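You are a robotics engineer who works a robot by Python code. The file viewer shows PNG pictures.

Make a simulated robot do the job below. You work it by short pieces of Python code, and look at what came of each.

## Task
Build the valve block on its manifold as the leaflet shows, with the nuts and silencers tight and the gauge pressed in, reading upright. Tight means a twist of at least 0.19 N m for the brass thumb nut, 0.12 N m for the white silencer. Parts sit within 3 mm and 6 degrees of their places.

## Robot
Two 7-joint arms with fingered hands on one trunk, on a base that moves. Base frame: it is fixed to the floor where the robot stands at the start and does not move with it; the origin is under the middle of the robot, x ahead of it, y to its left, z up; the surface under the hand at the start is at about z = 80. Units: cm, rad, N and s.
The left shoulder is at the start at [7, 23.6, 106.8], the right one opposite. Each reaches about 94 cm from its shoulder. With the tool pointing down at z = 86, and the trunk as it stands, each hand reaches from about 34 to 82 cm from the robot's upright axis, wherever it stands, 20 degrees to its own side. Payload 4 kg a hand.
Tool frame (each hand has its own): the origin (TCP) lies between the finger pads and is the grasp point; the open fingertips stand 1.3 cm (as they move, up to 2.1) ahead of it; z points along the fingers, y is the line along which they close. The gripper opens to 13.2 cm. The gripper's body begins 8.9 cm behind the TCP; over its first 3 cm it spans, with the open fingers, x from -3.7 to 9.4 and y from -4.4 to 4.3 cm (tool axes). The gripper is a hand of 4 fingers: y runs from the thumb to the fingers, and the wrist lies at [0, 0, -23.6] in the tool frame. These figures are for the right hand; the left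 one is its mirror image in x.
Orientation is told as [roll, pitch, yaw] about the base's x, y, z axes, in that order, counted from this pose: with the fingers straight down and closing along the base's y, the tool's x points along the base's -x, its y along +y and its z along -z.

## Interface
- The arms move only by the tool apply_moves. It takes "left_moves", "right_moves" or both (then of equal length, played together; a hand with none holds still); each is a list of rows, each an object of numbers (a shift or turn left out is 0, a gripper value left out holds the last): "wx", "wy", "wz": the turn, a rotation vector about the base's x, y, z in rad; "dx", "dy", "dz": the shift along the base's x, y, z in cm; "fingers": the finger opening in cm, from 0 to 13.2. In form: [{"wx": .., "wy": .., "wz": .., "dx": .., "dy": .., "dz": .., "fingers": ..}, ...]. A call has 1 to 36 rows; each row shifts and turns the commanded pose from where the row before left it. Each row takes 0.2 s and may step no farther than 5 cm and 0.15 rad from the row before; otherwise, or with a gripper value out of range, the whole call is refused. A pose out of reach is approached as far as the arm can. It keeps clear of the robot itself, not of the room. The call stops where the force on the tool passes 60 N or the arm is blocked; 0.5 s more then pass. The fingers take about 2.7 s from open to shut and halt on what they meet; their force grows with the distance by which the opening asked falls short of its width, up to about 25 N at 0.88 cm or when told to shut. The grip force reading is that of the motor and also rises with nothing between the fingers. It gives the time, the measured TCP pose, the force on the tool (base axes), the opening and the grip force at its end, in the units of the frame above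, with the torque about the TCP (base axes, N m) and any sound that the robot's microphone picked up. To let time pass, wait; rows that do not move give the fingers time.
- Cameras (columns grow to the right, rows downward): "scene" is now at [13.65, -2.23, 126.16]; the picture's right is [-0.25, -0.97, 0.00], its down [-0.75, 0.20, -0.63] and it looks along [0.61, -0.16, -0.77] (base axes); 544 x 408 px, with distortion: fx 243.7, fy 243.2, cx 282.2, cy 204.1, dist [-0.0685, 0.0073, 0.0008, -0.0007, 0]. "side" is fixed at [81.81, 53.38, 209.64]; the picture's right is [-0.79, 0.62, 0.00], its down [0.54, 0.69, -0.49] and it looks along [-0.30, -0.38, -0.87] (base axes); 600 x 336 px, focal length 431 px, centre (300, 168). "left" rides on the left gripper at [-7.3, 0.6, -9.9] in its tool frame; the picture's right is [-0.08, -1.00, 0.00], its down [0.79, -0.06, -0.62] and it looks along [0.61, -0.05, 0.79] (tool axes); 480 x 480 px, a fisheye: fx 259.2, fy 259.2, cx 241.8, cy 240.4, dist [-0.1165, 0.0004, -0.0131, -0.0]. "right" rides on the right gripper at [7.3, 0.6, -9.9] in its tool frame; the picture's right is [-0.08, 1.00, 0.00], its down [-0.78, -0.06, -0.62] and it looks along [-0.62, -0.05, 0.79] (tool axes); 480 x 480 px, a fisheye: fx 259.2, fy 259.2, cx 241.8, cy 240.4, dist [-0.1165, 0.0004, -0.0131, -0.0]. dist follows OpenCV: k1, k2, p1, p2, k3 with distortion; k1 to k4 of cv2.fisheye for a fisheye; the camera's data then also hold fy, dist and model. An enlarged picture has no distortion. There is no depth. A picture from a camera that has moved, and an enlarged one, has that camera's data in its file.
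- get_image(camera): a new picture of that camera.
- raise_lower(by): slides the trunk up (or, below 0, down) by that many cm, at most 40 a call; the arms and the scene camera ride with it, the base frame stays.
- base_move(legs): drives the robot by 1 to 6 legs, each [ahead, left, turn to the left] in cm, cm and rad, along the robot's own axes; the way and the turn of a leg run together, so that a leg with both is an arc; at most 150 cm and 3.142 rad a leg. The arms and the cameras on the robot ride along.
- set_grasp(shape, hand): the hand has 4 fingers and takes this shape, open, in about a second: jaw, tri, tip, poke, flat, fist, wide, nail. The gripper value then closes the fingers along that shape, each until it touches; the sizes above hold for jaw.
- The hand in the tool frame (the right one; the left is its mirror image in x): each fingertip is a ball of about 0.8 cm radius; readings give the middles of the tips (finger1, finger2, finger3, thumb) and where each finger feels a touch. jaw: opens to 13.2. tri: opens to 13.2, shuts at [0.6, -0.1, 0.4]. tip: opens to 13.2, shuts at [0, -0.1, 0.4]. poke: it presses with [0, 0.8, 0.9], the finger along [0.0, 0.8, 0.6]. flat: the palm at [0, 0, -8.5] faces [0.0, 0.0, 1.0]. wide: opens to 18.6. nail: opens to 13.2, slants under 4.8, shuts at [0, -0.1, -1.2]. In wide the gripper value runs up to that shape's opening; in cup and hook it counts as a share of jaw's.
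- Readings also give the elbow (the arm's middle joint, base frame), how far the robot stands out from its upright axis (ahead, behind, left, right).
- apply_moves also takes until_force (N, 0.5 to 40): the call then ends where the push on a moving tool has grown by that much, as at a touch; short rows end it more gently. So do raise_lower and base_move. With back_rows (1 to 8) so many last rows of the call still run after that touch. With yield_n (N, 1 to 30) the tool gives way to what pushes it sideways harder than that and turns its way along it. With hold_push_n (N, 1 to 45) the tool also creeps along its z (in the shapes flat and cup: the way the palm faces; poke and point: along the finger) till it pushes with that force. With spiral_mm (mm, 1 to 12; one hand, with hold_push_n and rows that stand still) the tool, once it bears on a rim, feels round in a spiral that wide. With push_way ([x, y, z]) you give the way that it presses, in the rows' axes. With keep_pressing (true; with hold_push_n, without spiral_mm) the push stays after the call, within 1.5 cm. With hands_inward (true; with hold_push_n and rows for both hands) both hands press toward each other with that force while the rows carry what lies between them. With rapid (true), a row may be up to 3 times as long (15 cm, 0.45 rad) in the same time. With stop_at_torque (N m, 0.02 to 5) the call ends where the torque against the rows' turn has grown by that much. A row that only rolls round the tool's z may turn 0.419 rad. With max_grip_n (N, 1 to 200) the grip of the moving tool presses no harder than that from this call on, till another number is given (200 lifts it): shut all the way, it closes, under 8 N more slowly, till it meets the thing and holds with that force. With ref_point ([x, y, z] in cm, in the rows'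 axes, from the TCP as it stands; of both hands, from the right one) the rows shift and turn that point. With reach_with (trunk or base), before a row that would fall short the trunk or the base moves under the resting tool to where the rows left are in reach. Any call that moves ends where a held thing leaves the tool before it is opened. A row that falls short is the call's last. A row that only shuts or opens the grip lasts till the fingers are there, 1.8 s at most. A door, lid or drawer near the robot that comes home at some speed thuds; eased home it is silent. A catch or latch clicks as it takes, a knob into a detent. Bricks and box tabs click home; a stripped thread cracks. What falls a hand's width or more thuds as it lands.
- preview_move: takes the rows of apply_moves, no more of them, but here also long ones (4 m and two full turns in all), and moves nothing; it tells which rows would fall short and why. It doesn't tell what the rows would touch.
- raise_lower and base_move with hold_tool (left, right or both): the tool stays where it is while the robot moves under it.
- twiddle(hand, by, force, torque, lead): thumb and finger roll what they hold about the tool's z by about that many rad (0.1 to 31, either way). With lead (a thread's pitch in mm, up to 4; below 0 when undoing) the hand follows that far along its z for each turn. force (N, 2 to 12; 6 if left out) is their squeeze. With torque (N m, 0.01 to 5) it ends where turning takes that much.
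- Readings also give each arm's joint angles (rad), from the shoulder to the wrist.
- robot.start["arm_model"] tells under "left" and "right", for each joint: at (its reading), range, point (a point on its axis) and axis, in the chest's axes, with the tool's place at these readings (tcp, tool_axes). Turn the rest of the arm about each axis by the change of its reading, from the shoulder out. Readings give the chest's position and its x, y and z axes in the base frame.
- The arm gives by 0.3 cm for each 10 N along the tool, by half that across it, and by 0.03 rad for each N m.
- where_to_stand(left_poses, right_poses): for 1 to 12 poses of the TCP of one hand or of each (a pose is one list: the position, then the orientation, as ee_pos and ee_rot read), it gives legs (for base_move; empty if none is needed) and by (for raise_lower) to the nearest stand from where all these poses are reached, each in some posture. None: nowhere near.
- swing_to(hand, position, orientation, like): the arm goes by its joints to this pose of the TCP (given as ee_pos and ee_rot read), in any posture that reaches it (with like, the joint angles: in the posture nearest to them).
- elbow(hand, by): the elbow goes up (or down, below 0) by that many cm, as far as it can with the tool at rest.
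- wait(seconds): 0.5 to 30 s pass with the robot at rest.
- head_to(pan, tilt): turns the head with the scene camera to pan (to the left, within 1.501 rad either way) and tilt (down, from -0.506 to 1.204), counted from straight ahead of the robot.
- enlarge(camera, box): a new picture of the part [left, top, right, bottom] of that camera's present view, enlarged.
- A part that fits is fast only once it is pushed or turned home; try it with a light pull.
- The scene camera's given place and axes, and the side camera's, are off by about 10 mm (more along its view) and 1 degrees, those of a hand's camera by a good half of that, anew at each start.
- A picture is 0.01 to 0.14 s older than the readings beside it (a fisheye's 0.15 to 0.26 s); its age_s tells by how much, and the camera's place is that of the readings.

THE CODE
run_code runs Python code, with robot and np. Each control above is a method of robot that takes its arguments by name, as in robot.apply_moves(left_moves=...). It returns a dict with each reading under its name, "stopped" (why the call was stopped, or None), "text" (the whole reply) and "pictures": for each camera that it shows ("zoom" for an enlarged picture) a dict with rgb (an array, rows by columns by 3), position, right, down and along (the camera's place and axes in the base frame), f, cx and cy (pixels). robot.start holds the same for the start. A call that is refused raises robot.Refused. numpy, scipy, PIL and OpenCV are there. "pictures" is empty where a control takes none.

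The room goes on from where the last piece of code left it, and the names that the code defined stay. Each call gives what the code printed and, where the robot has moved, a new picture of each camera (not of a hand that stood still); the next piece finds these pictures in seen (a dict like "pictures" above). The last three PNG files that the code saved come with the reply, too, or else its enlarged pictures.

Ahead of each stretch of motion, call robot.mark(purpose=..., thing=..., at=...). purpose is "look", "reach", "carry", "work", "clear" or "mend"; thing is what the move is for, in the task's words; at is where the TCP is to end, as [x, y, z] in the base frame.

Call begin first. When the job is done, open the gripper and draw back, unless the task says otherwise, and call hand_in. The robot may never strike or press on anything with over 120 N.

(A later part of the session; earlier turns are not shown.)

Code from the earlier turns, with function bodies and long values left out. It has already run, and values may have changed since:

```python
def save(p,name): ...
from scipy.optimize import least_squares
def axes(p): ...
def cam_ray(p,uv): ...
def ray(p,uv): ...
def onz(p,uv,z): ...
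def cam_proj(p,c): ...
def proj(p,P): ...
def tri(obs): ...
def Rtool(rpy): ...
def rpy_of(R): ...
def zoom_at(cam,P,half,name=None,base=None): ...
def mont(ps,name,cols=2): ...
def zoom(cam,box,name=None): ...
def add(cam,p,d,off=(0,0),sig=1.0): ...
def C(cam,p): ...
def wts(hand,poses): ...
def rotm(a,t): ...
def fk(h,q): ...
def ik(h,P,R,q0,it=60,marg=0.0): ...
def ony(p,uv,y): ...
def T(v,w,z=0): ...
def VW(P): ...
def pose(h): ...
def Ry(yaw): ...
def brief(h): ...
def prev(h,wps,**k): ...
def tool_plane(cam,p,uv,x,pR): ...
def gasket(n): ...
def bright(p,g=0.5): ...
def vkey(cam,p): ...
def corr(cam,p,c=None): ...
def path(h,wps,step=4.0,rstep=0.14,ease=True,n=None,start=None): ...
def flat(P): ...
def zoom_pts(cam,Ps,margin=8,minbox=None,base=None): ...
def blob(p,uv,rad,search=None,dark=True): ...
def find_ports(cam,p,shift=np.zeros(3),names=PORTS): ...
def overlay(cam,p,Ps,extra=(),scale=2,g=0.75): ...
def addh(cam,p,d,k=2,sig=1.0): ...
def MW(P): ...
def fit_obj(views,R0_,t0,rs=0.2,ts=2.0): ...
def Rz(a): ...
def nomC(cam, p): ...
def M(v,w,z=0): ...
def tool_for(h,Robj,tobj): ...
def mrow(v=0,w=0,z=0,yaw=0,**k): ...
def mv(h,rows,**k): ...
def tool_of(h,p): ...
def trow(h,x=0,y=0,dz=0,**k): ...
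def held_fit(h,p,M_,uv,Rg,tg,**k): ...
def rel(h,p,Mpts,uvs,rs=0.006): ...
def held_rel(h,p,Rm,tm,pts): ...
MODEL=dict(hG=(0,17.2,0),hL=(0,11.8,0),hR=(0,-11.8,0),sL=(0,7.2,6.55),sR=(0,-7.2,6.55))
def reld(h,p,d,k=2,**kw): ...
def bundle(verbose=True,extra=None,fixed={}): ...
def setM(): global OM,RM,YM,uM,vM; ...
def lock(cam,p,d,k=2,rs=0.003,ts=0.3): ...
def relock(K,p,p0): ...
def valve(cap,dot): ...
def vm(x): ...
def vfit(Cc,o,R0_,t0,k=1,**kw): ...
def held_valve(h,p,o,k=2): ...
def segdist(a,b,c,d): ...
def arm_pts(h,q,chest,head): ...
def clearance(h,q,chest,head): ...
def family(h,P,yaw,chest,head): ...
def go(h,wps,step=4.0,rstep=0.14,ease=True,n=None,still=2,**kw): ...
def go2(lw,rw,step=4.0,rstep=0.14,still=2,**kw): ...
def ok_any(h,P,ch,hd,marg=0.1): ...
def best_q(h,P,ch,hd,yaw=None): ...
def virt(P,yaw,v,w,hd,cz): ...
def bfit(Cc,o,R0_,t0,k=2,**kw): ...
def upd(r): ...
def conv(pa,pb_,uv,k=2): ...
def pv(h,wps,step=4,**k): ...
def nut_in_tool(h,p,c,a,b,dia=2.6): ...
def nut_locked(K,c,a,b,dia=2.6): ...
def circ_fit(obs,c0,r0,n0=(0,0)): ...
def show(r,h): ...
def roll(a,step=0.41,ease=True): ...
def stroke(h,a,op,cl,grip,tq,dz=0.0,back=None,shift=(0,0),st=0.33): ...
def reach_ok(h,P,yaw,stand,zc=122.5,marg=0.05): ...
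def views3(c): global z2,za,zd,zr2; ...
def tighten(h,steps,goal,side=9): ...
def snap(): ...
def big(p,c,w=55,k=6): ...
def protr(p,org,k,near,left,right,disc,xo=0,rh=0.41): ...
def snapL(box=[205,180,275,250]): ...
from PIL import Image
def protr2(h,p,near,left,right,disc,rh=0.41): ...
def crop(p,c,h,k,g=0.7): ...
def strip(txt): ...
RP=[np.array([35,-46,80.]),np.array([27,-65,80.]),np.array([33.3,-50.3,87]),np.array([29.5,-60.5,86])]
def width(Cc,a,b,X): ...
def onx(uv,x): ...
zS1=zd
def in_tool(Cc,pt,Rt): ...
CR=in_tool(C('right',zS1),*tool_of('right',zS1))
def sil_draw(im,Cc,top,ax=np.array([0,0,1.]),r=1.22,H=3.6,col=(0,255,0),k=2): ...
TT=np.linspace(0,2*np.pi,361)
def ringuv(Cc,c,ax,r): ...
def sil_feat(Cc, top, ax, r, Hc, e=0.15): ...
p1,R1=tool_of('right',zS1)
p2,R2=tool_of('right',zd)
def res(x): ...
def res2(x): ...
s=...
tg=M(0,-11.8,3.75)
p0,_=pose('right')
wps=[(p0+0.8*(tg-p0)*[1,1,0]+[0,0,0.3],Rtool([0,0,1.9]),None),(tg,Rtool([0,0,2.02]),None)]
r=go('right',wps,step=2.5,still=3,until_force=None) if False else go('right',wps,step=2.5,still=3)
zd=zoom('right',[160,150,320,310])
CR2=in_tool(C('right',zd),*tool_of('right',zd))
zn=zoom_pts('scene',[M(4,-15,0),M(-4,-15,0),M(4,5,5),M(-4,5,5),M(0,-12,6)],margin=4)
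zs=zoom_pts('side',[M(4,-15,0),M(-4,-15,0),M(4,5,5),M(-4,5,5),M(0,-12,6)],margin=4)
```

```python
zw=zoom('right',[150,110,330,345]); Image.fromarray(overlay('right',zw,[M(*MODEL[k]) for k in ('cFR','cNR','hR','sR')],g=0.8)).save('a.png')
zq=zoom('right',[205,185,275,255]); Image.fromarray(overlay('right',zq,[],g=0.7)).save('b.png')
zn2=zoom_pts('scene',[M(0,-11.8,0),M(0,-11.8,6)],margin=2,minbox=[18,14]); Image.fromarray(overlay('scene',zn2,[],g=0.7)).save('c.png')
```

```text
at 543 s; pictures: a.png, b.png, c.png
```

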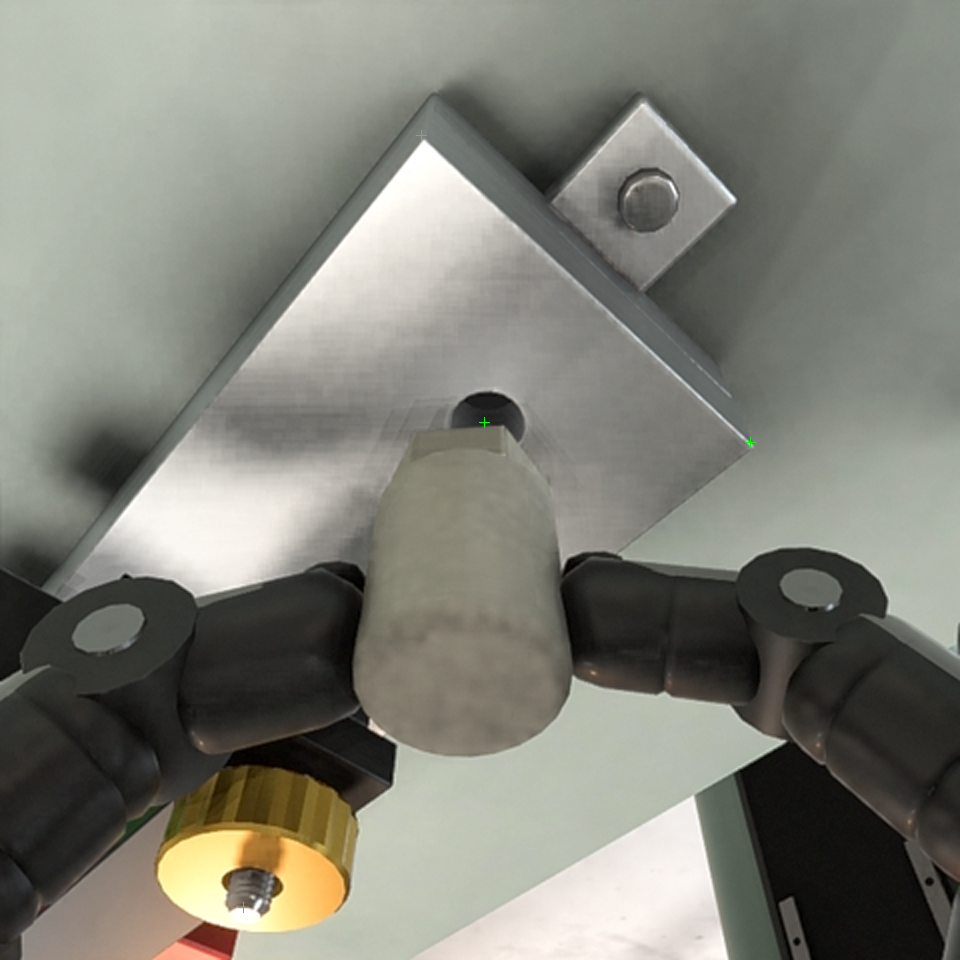

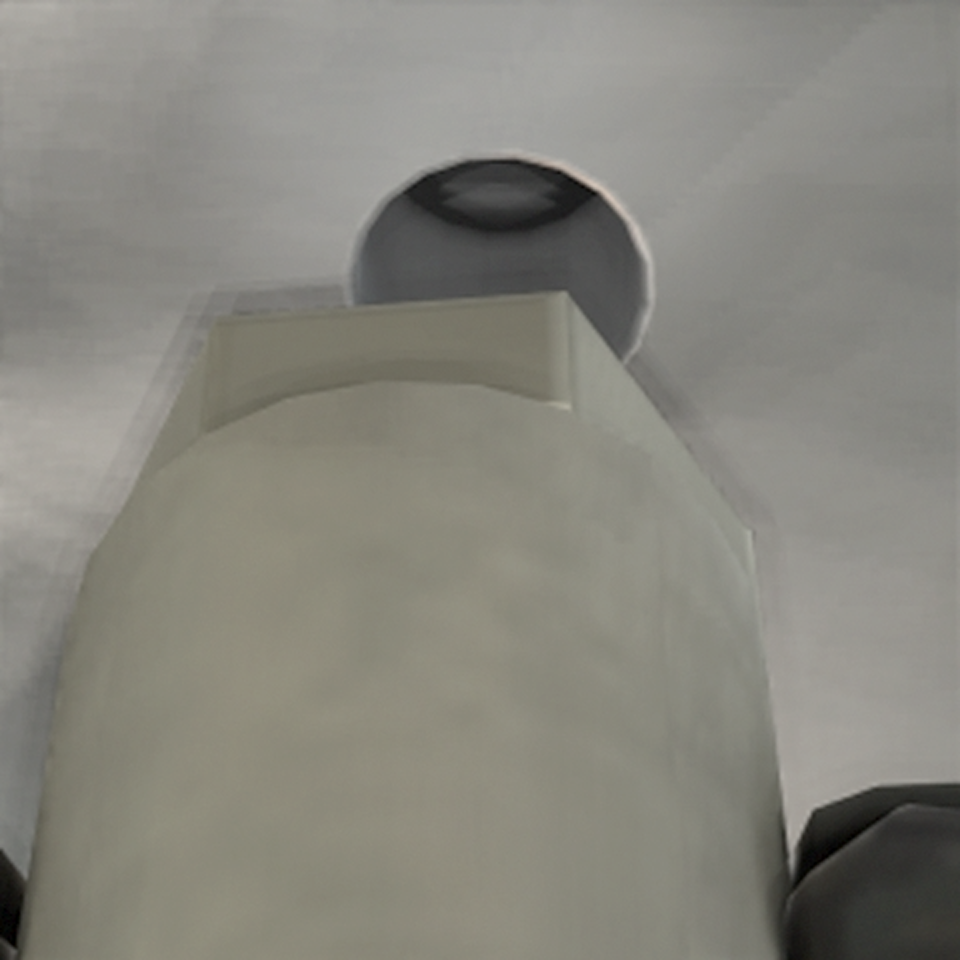

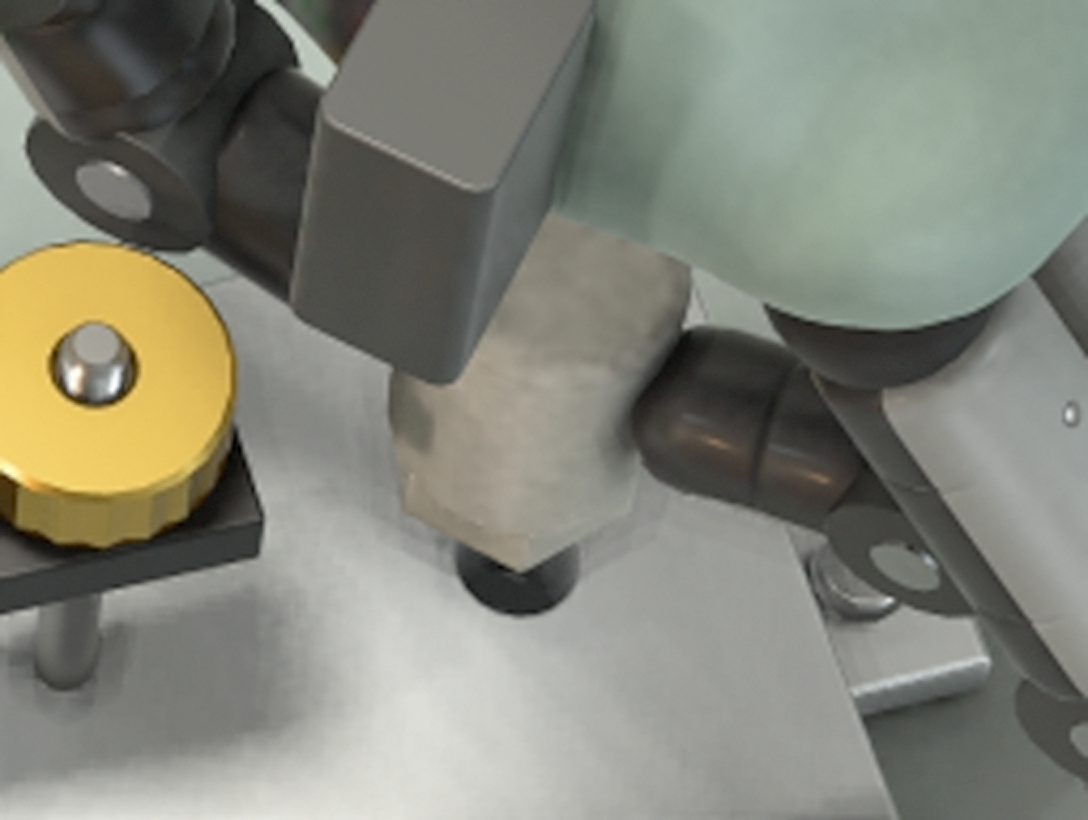

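```python
KRw=lock('right',zw,{'cFR':(424,139),'cNR':(753,445),'hR':conv(zq,zw,(502,282)),'sR':(246,914)},rs=0.005)
KN=lock('scene',zn,{'bc':(106,261),'rc':(281,225),'gc':(452,188),'bd':(159,556),'rd':(343,515),'gd':(523,473),'sR':conv(zn2,zn,(97,343)),'hR':conv(zn2,zn,(519,566)),'cNR':(1004,498)},rs=0.01)
KRq=relock(KRw,zq,zw); KRd=relock(KRw,zd,zw); KN2=relock(KN,zn2,zn)
print(proj(KRq,np.array(MODEL['hR'],float))*2,proj(KN2,np.array(MODEL['hR'],float))*2)
def hexc(b,ax,a,R):
    u=np.cross(ax,[0,1,0]); u/=np.linalg.norm(u); v=np.cross(ax,u)
    return np.array([b+R*(np.cos(a+k*np.pi/3)*u+np.sin(a+k*np.pi/3)*v) for k in range(6)])
def fit_sil(views,outl,b0,R0_=1.3,H0=3.75):
    best=None
    for a0 in (0.0,0.35,0.7):
        def res(x):
            b=x[:3]; ax=np.array([x[3],x[4],-1.]); ax/=np.linalg.norm(ax); out=[]
            for K,pts,sg in views:
                uv=proj(K,hexc(b,ax,x[5],x[6]))*2
                for q in pts: d=uv-np.array(q); out+=list(d[np.argmin((d**2).sum(1))]/sg)
            K,f=outl; out+=list((sil_feat(K,b-ax*x[7],ax,1.255,3.168)-f)/2)
            out+=[x[3]/0.03,x[4]/0.03,(x[6]-R0_)/0.1,(x[7]-H0)/0.1]
            return np.array(out)
        s=least_squares(res,[*b0,0.001,0.001,a0,R0_,H0])
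        if best is None or s.cost<best.cost: best=s
    return best
s=fit_sil([(KRq,[(217,321),(567,290)],4),(KN2,[(405,513),(522,573),(632,510)],4)],(KRd,[880,277,624,396]),[0,-11.8,2.0]); print(s.x.round(3),s.fun.round(1))
for L in (0.8,1.2): print('tip',s.x[:3]+L*np.array([s.x[3],s.x[4],-1]))
```

```text
right lock rms 0.52 [-0.001  0.001 -0.001  0.049  0.017 -0.07 ]
scene lock rms 0.57 [-0.002 -0.007  0.004 -0.361  0.065 -0.033]
[496.762 290.475] [515.458 563.829]
[  0.237 -11.646   1.971   0.037  -0.029   0.231   1.246   3.838] [-0.4 -0.3 -0.2  1.1 -0.1  0.7  0.4  0.8 -0.1  0.7  1.7 -0.2  0.3 -3.1  1.2 -1.  -0.5  0.9]
tip [  0.267 -11.669   1.171]
tip [  0.282 -11.681   0.771]
at 543 s; pictures: none, as the robot has not moved
```

```python
r=mv('right',[mrow(-0.24,-0.15,-0.45),{},{}])
print(MW(pose('right')[0]))
zq=zoom('right',[205,185,275,255]); Image.fromarray(overlay('right',zq,[],g=0.7)).save('a.png')
zn3_=zoom_pts('scene',[M(0,-11.8,0),M(0,-11.8,6)],margin=2,minbox=[18,14]); Image.fromarray(overlay('scene',zn3_,[],g=0.7)).save('b.png')
```

```text
right pos [22.54, -36.78, 86.02] rot [0.0, -0.006, 2.016] F [-0.7, -0.4, -0.1] T [0.03, -0.01, 0.0] open 1.97 grip 9.7 | stopped: None
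[ -0.274 -11.934   3.123]
at 544 s; pictures: scene, right, side, a.png, b.png
```

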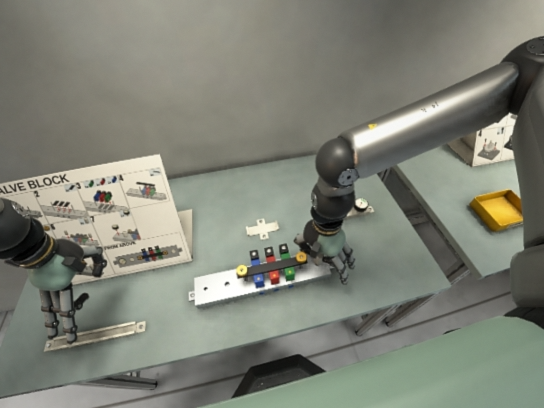

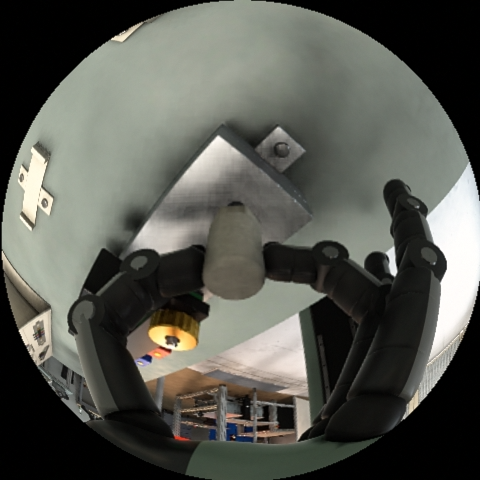

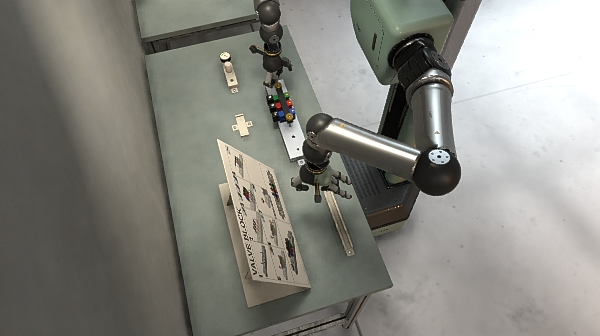

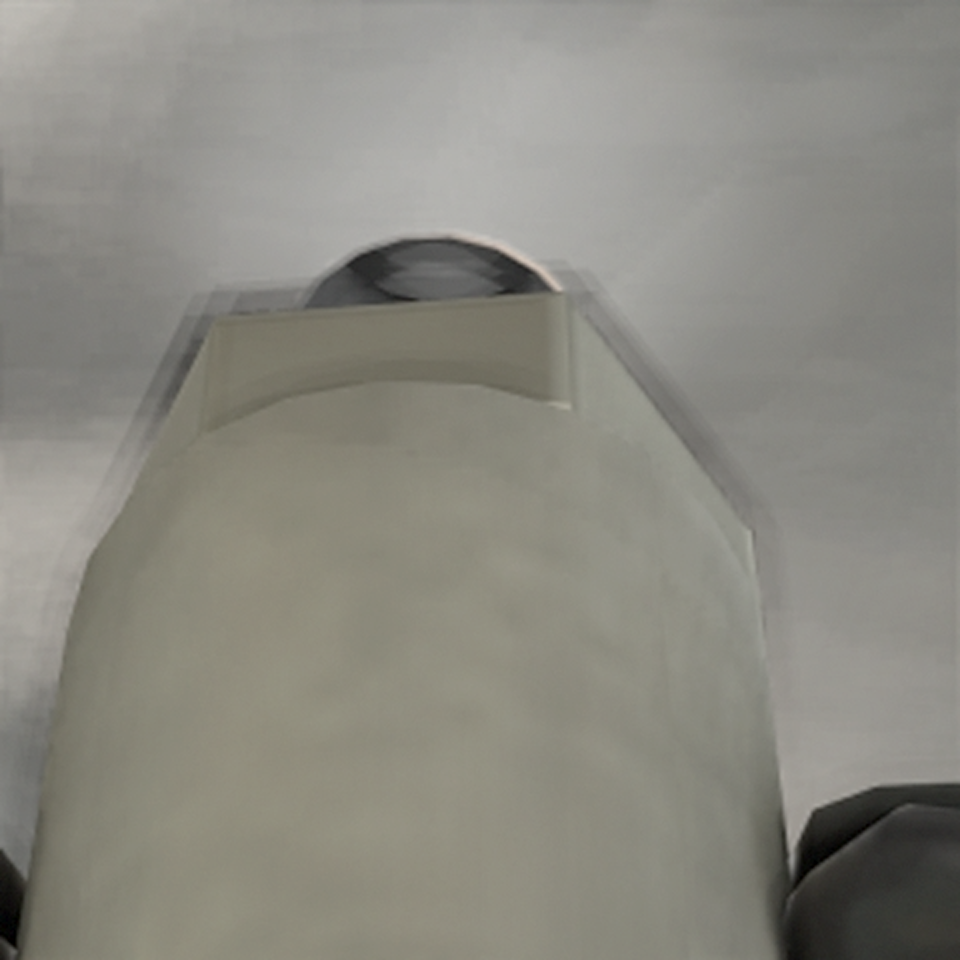

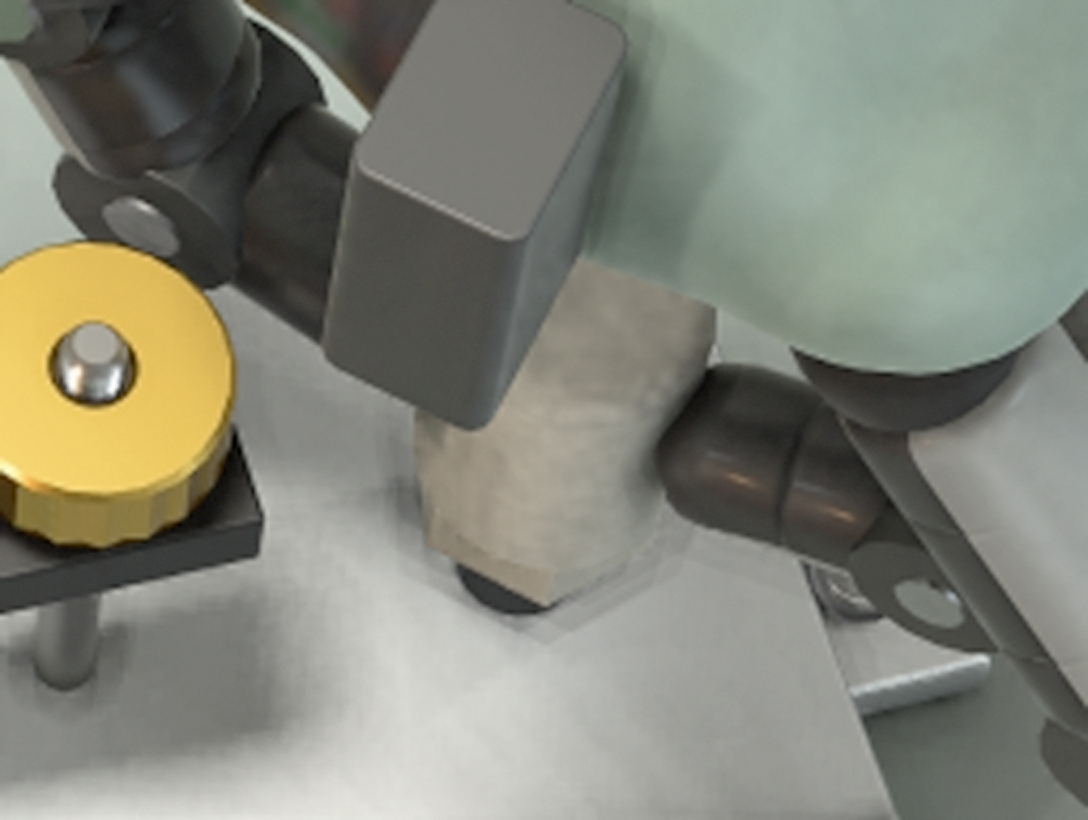

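```python
zw=zoom('right',[150,110,330,345]); Image.fromarray(overlay('right',zw,[],g=0.8)).save('a.png')
KN3=relock(KN,zn3_,zn); print(zn3_['cx'],zn2['cx'],zn3_['cy'],zn2['cy'])
```

```text
-209.4 -209.4 -521.1 -521.1
at 544 s; pictures: a.png
```

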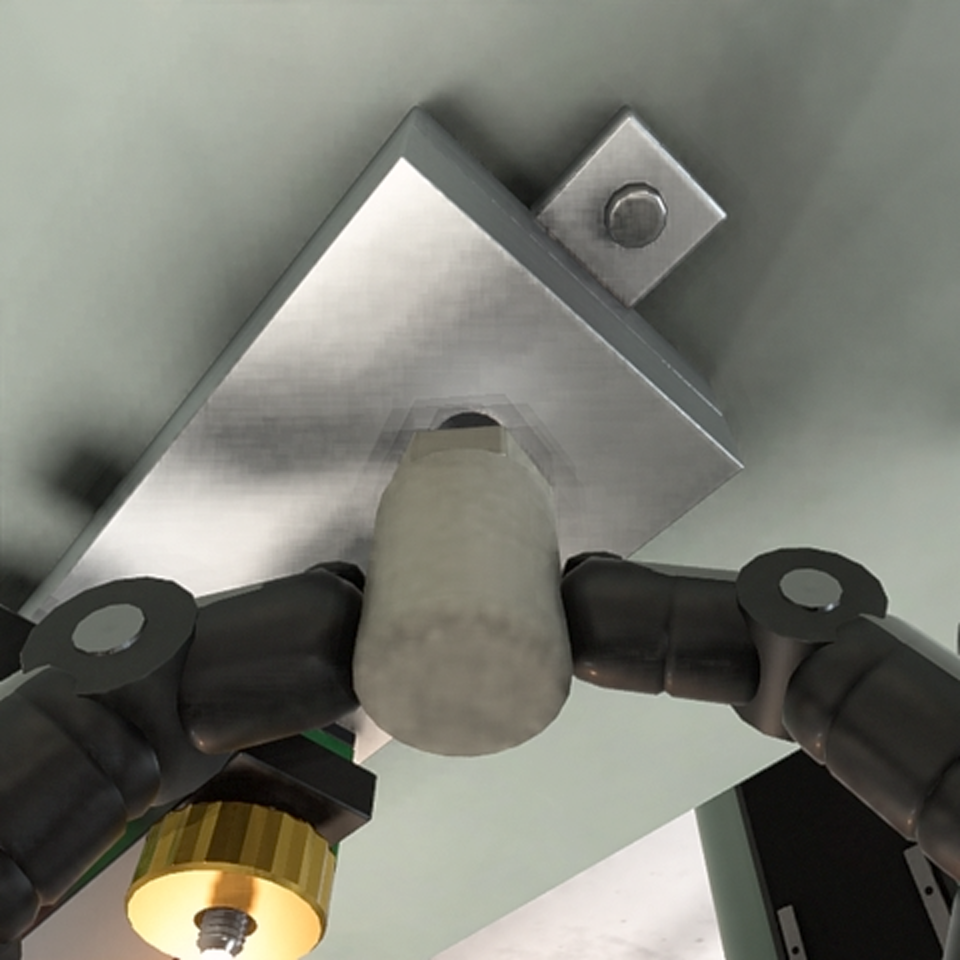

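```python
KRw=lock('right',zw,{'cFR':(403,157),'cNR':(744,467),'hR':conv(zq,zw,(438,365)),'sR':(216,960)},rs=0.005)
KRq=relock(KRw,zq,zw); KRd=relock(KRw,zd,zw)
s=fit_sil([(KRq,[(217,321),(567,290)],4),(KN3,[(430,547),(548,607),(657,544)],4)],(KRd,[880,277,624,396]),[0,-11.8,1.5]); print(s.x.round(3),s.fun.round(1))
e=np.array([0,-11.8])-(s.x[:2]+0.4*s.x[3:5]); print('corr',e)
if np.linalg.norm(e)<0.2:
    r=mv('right',[mrow(e[0],e[1],-0.15)]+[dict(dz=-0.2)]*7,until_force=2.5)
    print(MW(pose('right')[0]),r.get('right_touch'))
    zq=zoom('right',[190,180,290,310]); Image.fromarray(overlay('right',zq,[],g=0.7)).save('a.png')
    zn3_=zoom_pts('scene',[M(0,-11.8,0),M(0,-11.8,6)],margin=2,minbox=[18,14]); Image.fromarray(overlay('scene',zn3_,[],g=0.7)).save('b.png')
```

```text
right lock rms 0.74 [-0.002  0.003  0.    -0.027  0.12  -0.022]
[  0.094 -11.889   1.424   0.037  -0.034   0.219   1.248   3.829] [-0.3 -0.   0.1  0.8 -0.2  1.   0.1  0.8 -0.5  0.3  1.8 -0.3  0.3 -3.2  1.2 -1.1 -0.5  0.8]
corr [-0.109  0.103]
right pos [22.54, -36.57, 85.03] rot [0.002, -0.006, 2.016] F [0.5, -0.5, 0.5] T [0.01, 0.02, 0.03] open 1.96 grip 9.1 | stopped: stopped in row 7 (right hand): the force on the tool changed by as much as was asked; the commanded pose now lies on the row's line, as far along as the tool got
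[ -0.35  -11.738   2.133] [None, [0.1, 1.11, -0.93], None, [0.19, -1.35, -1.26]]
at 546 s; pictures: scene, right, side, a.png, b.png
```

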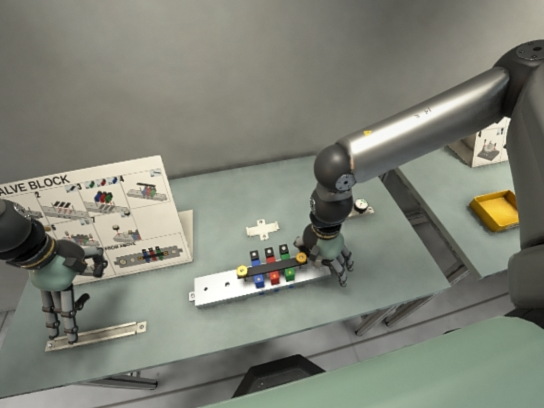

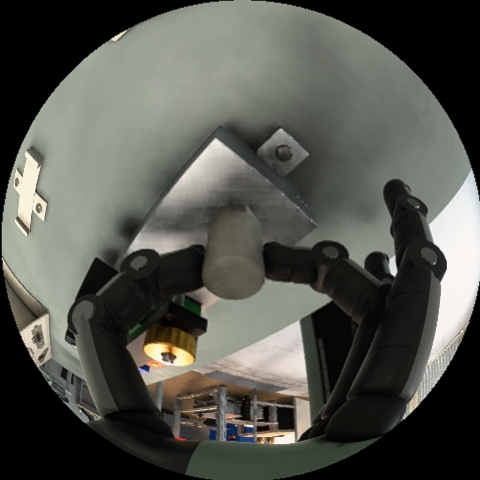

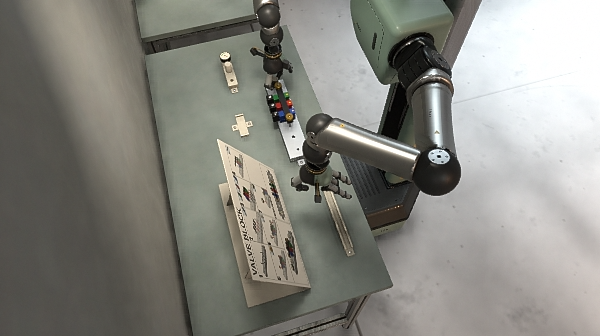

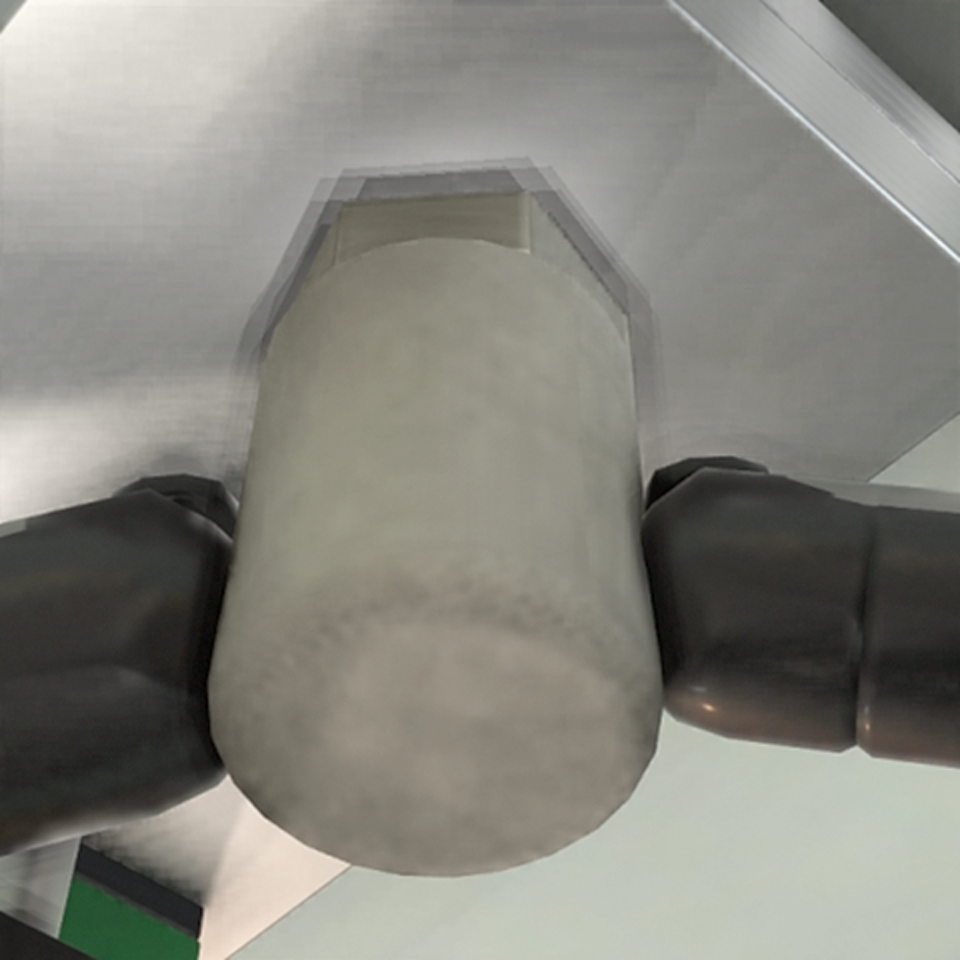

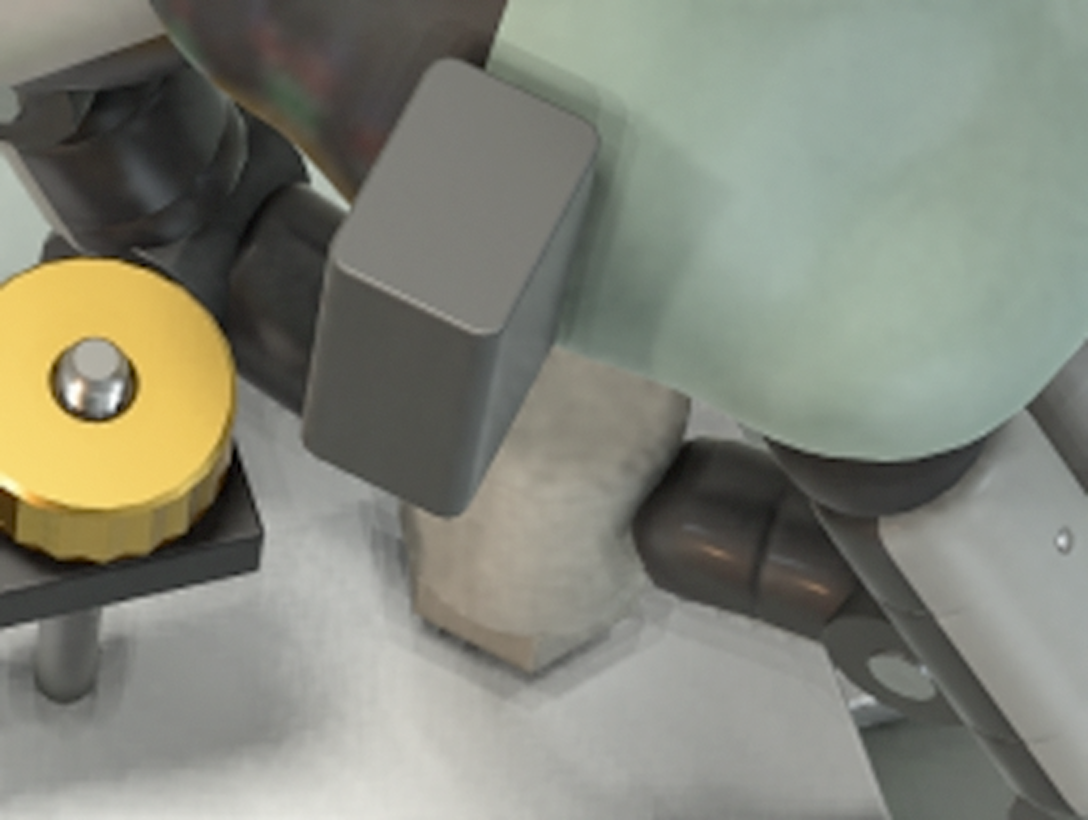

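```python
KN3=dict(KN); KN3=lock('scene',zn3_,{'sR':(97,358)},rs=0.01)  # single-feature lock
KN4=relock(KN,zn3_,zn); d_=np.array([97,358])-(proj(KN4,np.array(MODEL['sR'],float))*2); d0=np.array([97,343])-(proj(KN2,np.array(MODEL['sR'],float))*2); print(d_,d0)
off=d_-d0
def resb(x):
    uv=proj(KN4,hexc(np.array([x[0],x[1],x[2]]),np.array([0,0,-1.]),x[3],1.247))*2+off; out=[]
    for q in [(417,613),(534,672),(638,612)]: d=uv-np.array(q); out+=list(d[np.argmin((d**2).sum(1))]/4)
    return np.array(out+[x[0]/0.03,(x[1]+11.8)/0.1])
s=least_squares(resb,[0.001,-11.8,0.4,0.22]); print(s.x,s.fun.round(1))
def sd_box(P,c,h):
    q=np.abs(P-np.array(c))-np.array(h); return np.linalg.norm(np.maximum(q,0),axis=1)+np.minimum(q.max(1),0)
def sd_cyl(P,c,r,z0,z1):
    q=np.stack([np.linalg.norm(P[:,:2]-np.array(c),axis=1)-r,np.abs(P[:,2]-(z0+z1)/2)-(z1-z0)/2],1); return np.linalg.norm(np.maximum(q,0),axis=1)+np.minimum(q.max(1),0)
def obst(P,extra=()):
    D={'bar':sd_box(P,(0,0,4.3),(1.08,8.6,0.4)),'man':sd_box(P,(0,2.75,-1.5),(3.55,17.25,1.5))}
    for sg in (1,-1):
        D['nut%d'%sg]=sd_cyl(P,(0,7.2*sg),1.3,4.7,6.1); D['stud%d'%sg]=sd_cyl(P,(0,7.2*sg),0.3,0,6.55)
    for w in (3.8,0,-3.8):
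        D['valve%g'%w]=sd_box(P,(0,w,1.98),(2.95,1.15,1.98)); D['coil%g'%w]=sd_box(P,(4.15,w,2.6),(1.25,1.1,2.4))
    for nm,w in extra: D[nm]=sd_cyl(P,(0,w),1.26,0,3.85)
    return D
def hand_caps(op):
    a=(op-1.95)/2
    F=[[(0,1.6+a,-1.2),(0,3.8+a,-1.67),0.88],[(0,3.8+a,-1.67),(0,5.7+a*0.8,-4.3),0.9],[(0,5.7+a*0.8,-4.3),(0,3.5,-8.5),1.0]]
    Th=[[(0,-2.0-a,-1.3),(0,-3.9-a,-1.77),1.0],[(0,-3.9-a,-1.77),(0,-5.55-a*0.8,-4.66),1.05],[(0,-5.55-a*0.8,-4.66),(0,-3,-9),1.15]]
    S=[]
    for x in (2.3,-2.3):
        for tip,dip in (((7.7,0.35),(7.3,-1.9)),((10.3,-1.2),(8.8,-3.0))):
            S+=[[(x,tip[0],tip[1]),(x,dip[0],dip[1]),0.85],[(x,dip[0],dip[1]),(x,6.2,-5.0),0.9]]
    return F+Th+S
def clear_hand(c,phi,op,extra=()):
    y=np.array([-np.sin(phi),np.cos(phi),0]); z=np.array([0,0,-1.]); x=np.cross(y,z); best=(9,'',0)
    for i,(a,b,r) in enumerate(hand_caps(op)):
        L=np.array(a)+np.linspace(0,1,12)[:,None]*(np.array(b)-np.array(a)); P=np.array(c)+L[:,:1]*x+L[:,1:2]*y+L[:,2:]*z
        for nm,d in obst(P,extra).items():
            if d.min()-r<best[0]: best=(round(float(d.min()-r),2),nm,i)
    return best
for z in (2.1,1.75):
  for ph in (38,42,46,50,134,138,142,146,150): print(z,ph,clear_hand((0,-11.8,z),np.radians(ph),1.95),clear_hand((0,-11.8,z),np.radians(ph),3.1))
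```

```text
scene lock rms 0.00 [ 0.    -0.001  0.     0.013  0.004  0.006]
[0.894 9.966] [ 0.894 -5.034]
[  0.    -11.805   0.567   0.229] [-0.3 -0.  -0.1  0.1  0.3 -0.1  0.  -0.1]
2.1 38 (-1.07, 'valve-3.8', 10) (-1.07, 'valve-3.8', 10)
2.1 42 (-0.67, 'valve-3.8', 11) (-0.67, 'valve-3.8', 11)
2.1 46 (-0.18, 'valve-3.8', 11) (-0.18, 'valve-3.8', 11)
2.1 50 (0.32, 'valve-3.8', 11) (0.32, 'valve-3.8', 11)
2.1 134 (0.57, 'bar', 3) (0.6, 'bar', 3)
2.1 138 (0.36, 'bar', 3) (0.39, 'bar', 3)
2.1 142 (0.14, 'bar', 3) (0.17, 'bar', 3)
2.1 146 (-0.08, 'bar', 3) (-0.05, 'bar', 3)
2.1 150 (-0.31, 'bar', 3) (-0.27, 'bar', 3)
1.75 38 (-1.17, 'valve-3.8', 11) (-1.17, 'valve-3.8', 11)
1.75 42 (-0.74, 'valve-3.8', 11) (-0.74, 'valve-3.8', 11)
1.75 46 (-0.24, 'valve-3.8', 11) (-0.24, 'valve-3.8', 11)
1.75 50 (0.27, 'valve-3.8', 11) (0.27, 'valve-3.8', 11)
1.75 134 (0.66, 'bar', 3) (0.71, 'bar', 3)
1.75 138 (0.45, 'bar', 3) (0.51, 'bar', 3)
1.75 142 (0.24, 'bar', 3) (0.31, 'bar', 3)
1.75 146 (0.04, 'bar', 3) (0.11, 'bar', 3)
1.75 150 (-0.16, 'bar', 3) (-0.07, 'bar', 3)
at 546 s; pictures: none, as the robot has not moved
```

```python
z6=zoom('scene',[0,150,200,290]); Image.fromarray(overlay('scene',z6,[],g=0.9)).save('a.png')
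z7=zoom('side',[215,130,315,310]); Image.fromarray(overlay('side',z7,[],g=0.9)).save('b.png')
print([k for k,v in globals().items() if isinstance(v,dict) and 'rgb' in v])
```

```text
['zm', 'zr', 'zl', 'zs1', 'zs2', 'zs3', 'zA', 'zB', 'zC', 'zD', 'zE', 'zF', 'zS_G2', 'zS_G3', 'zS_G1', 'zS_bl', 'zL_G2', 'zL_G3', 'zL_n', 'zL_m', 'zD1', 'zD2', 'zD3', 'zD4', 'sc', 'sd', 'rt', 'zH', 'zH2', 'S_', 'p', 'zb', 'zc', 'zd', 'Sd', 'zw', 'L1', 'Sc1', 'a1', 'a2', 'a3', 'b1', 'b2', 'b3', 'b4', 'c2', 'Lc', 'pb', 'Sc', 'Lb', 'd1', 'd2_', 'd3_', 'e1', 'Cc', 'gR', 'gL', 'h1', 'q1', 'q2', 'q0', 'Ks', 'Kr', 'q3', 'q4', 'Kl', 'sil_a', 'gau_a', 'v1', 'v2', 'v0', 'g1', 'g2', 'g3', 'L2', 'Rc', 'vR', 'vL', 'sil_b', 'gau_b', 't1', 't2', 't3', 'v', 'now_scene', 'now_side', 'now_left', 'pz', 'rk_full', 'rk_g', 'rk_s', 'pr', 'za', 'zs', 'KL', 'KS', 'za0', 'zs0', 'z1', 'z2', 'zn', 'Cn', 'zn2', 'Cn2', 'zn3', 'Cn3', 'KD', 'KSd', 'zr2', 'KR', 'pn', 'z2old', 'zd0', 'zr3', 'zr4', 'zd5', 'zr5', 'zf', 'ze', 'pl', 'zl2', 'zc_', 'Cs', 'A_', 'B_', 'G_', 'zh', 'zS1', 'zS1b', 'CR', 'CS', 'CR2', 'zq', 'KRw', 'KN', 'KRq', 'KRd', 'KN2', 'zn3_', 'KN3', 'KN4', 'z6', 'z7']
at 546 s; pictures: a.png, b.png
```

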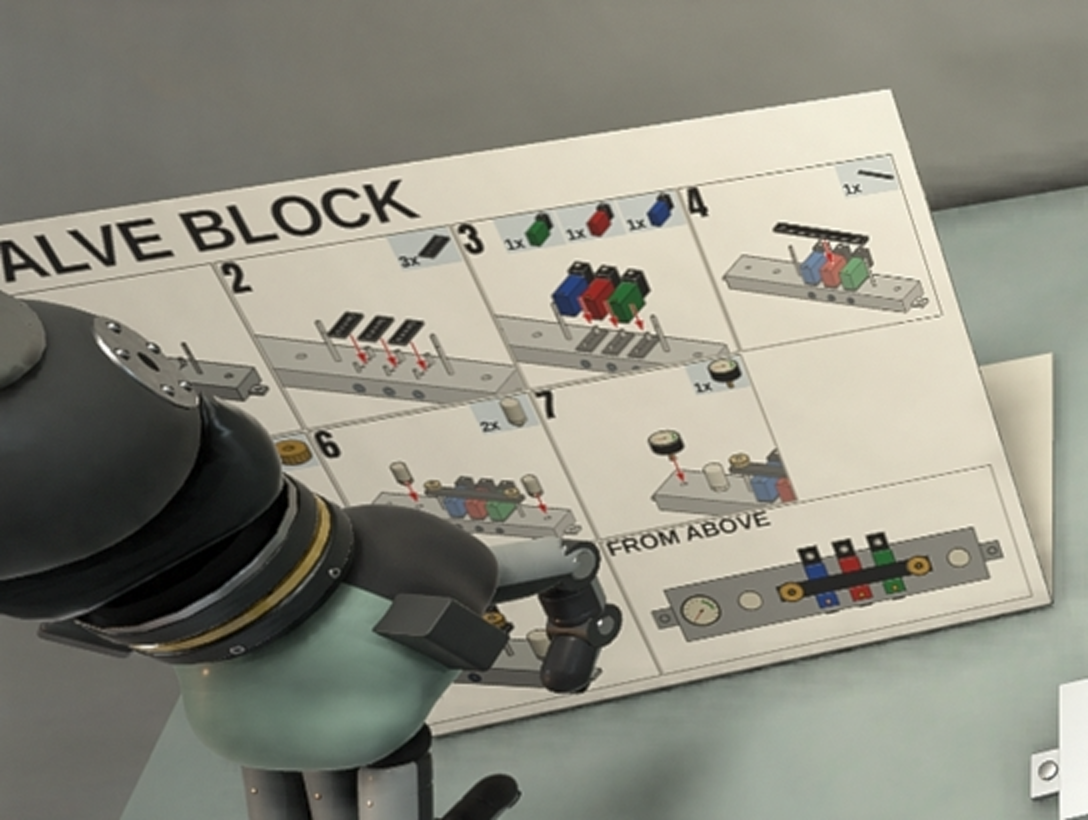

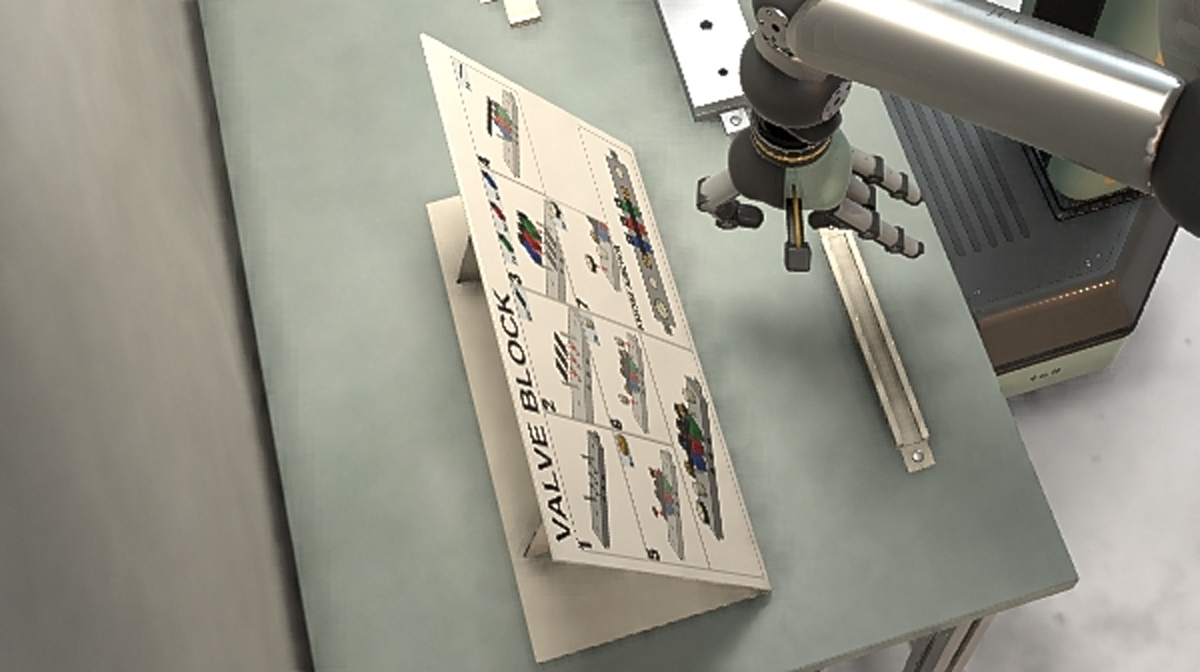

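```python
z6=zoom('scene',[72,212,147,262]); Image.fromarray(overlay('scene',z6,[],g=0.9)).save('a.png')
z7=zoom('scene',[92,210,112,230]); Image.fromarray(overlay('scene',z7,[],g=0.9)).save('b.png')
```

```text
at 546 s; pictures: a.png, b.png
```

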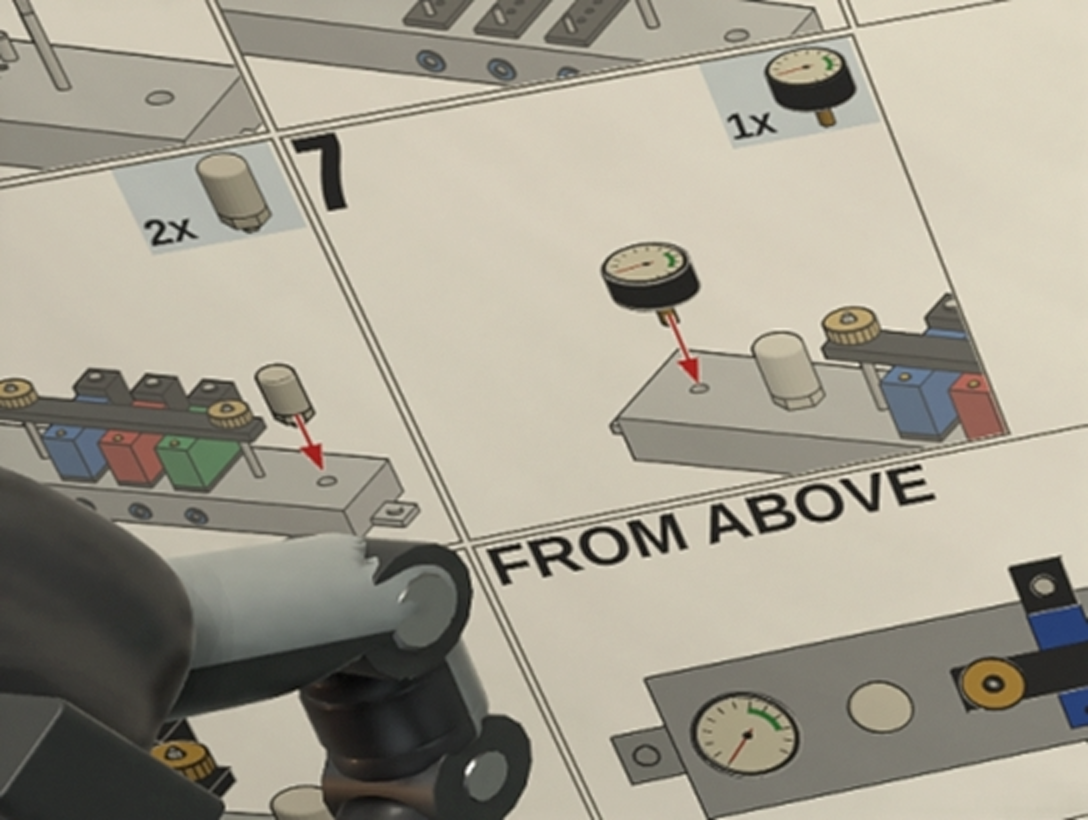

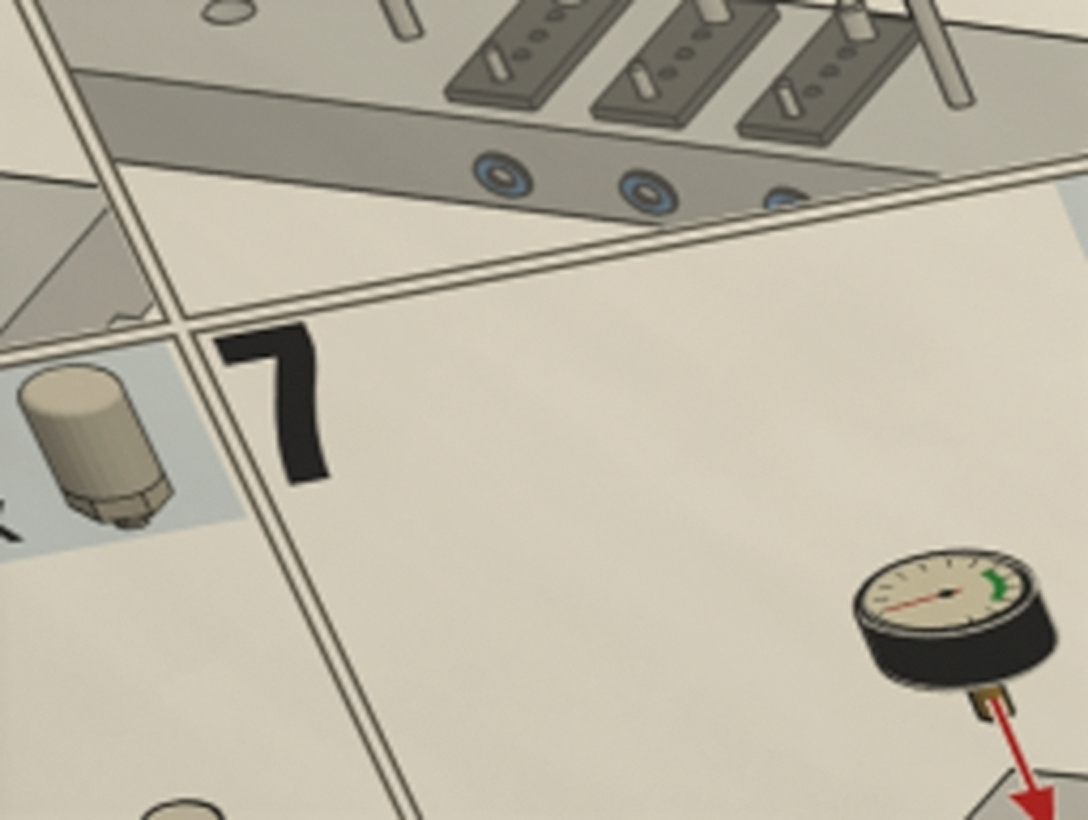

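```python
robot.mark(purpose='work',thing='first white silencer',at=[float(a) for a in M(0,-11.8,1.7)])
rows=roll(-1.5,0.3)
for q in rows: q['dz']=-0.06/len(rows)
r=mv('right',rows+[{}],stop_at_torque=0.08); print(MW(pose('right')[0]),r.get('right_touch'))
zq=zoom('right',[190,180,290,310]); Image.fromarray(overlay('right',zq,[],g=0.7)).save('a.png')
zn3_=zoom_pts('scene',[M(0,-11.8,0),M(0,-11.8,6),M(-8,-4,2)],margin=6,minbox=[18,14]); Image.fromarray(overlay('scene',zn3_,[],g=0.7)).save('b.png')
zs=zoom_pts('side',[M(4,-15,0),M(-8,-15,0),M(4,5,5),M(-4,5,5),M(0,-12,6)],margin=4); Image.fromarray(overlay('side',zs,[],g=0.8)).save('c.png')
```

```text
right pos [22.67, -36.52, 85.01] rot [0.001, -0.003, 0.513] F [6.6, 0.3, 0.1] T [-0.01, 0.04, 0.04] open 1.96 grip 10.3 | stopped: None
[ -0.247 -11.645   2.113] [None, [0.12, 1.12, -1.1], None, [0.09, -1.44, -1.31]]
at 547 s; pictures: scene, right, side, a.png, b.png, c.png
```

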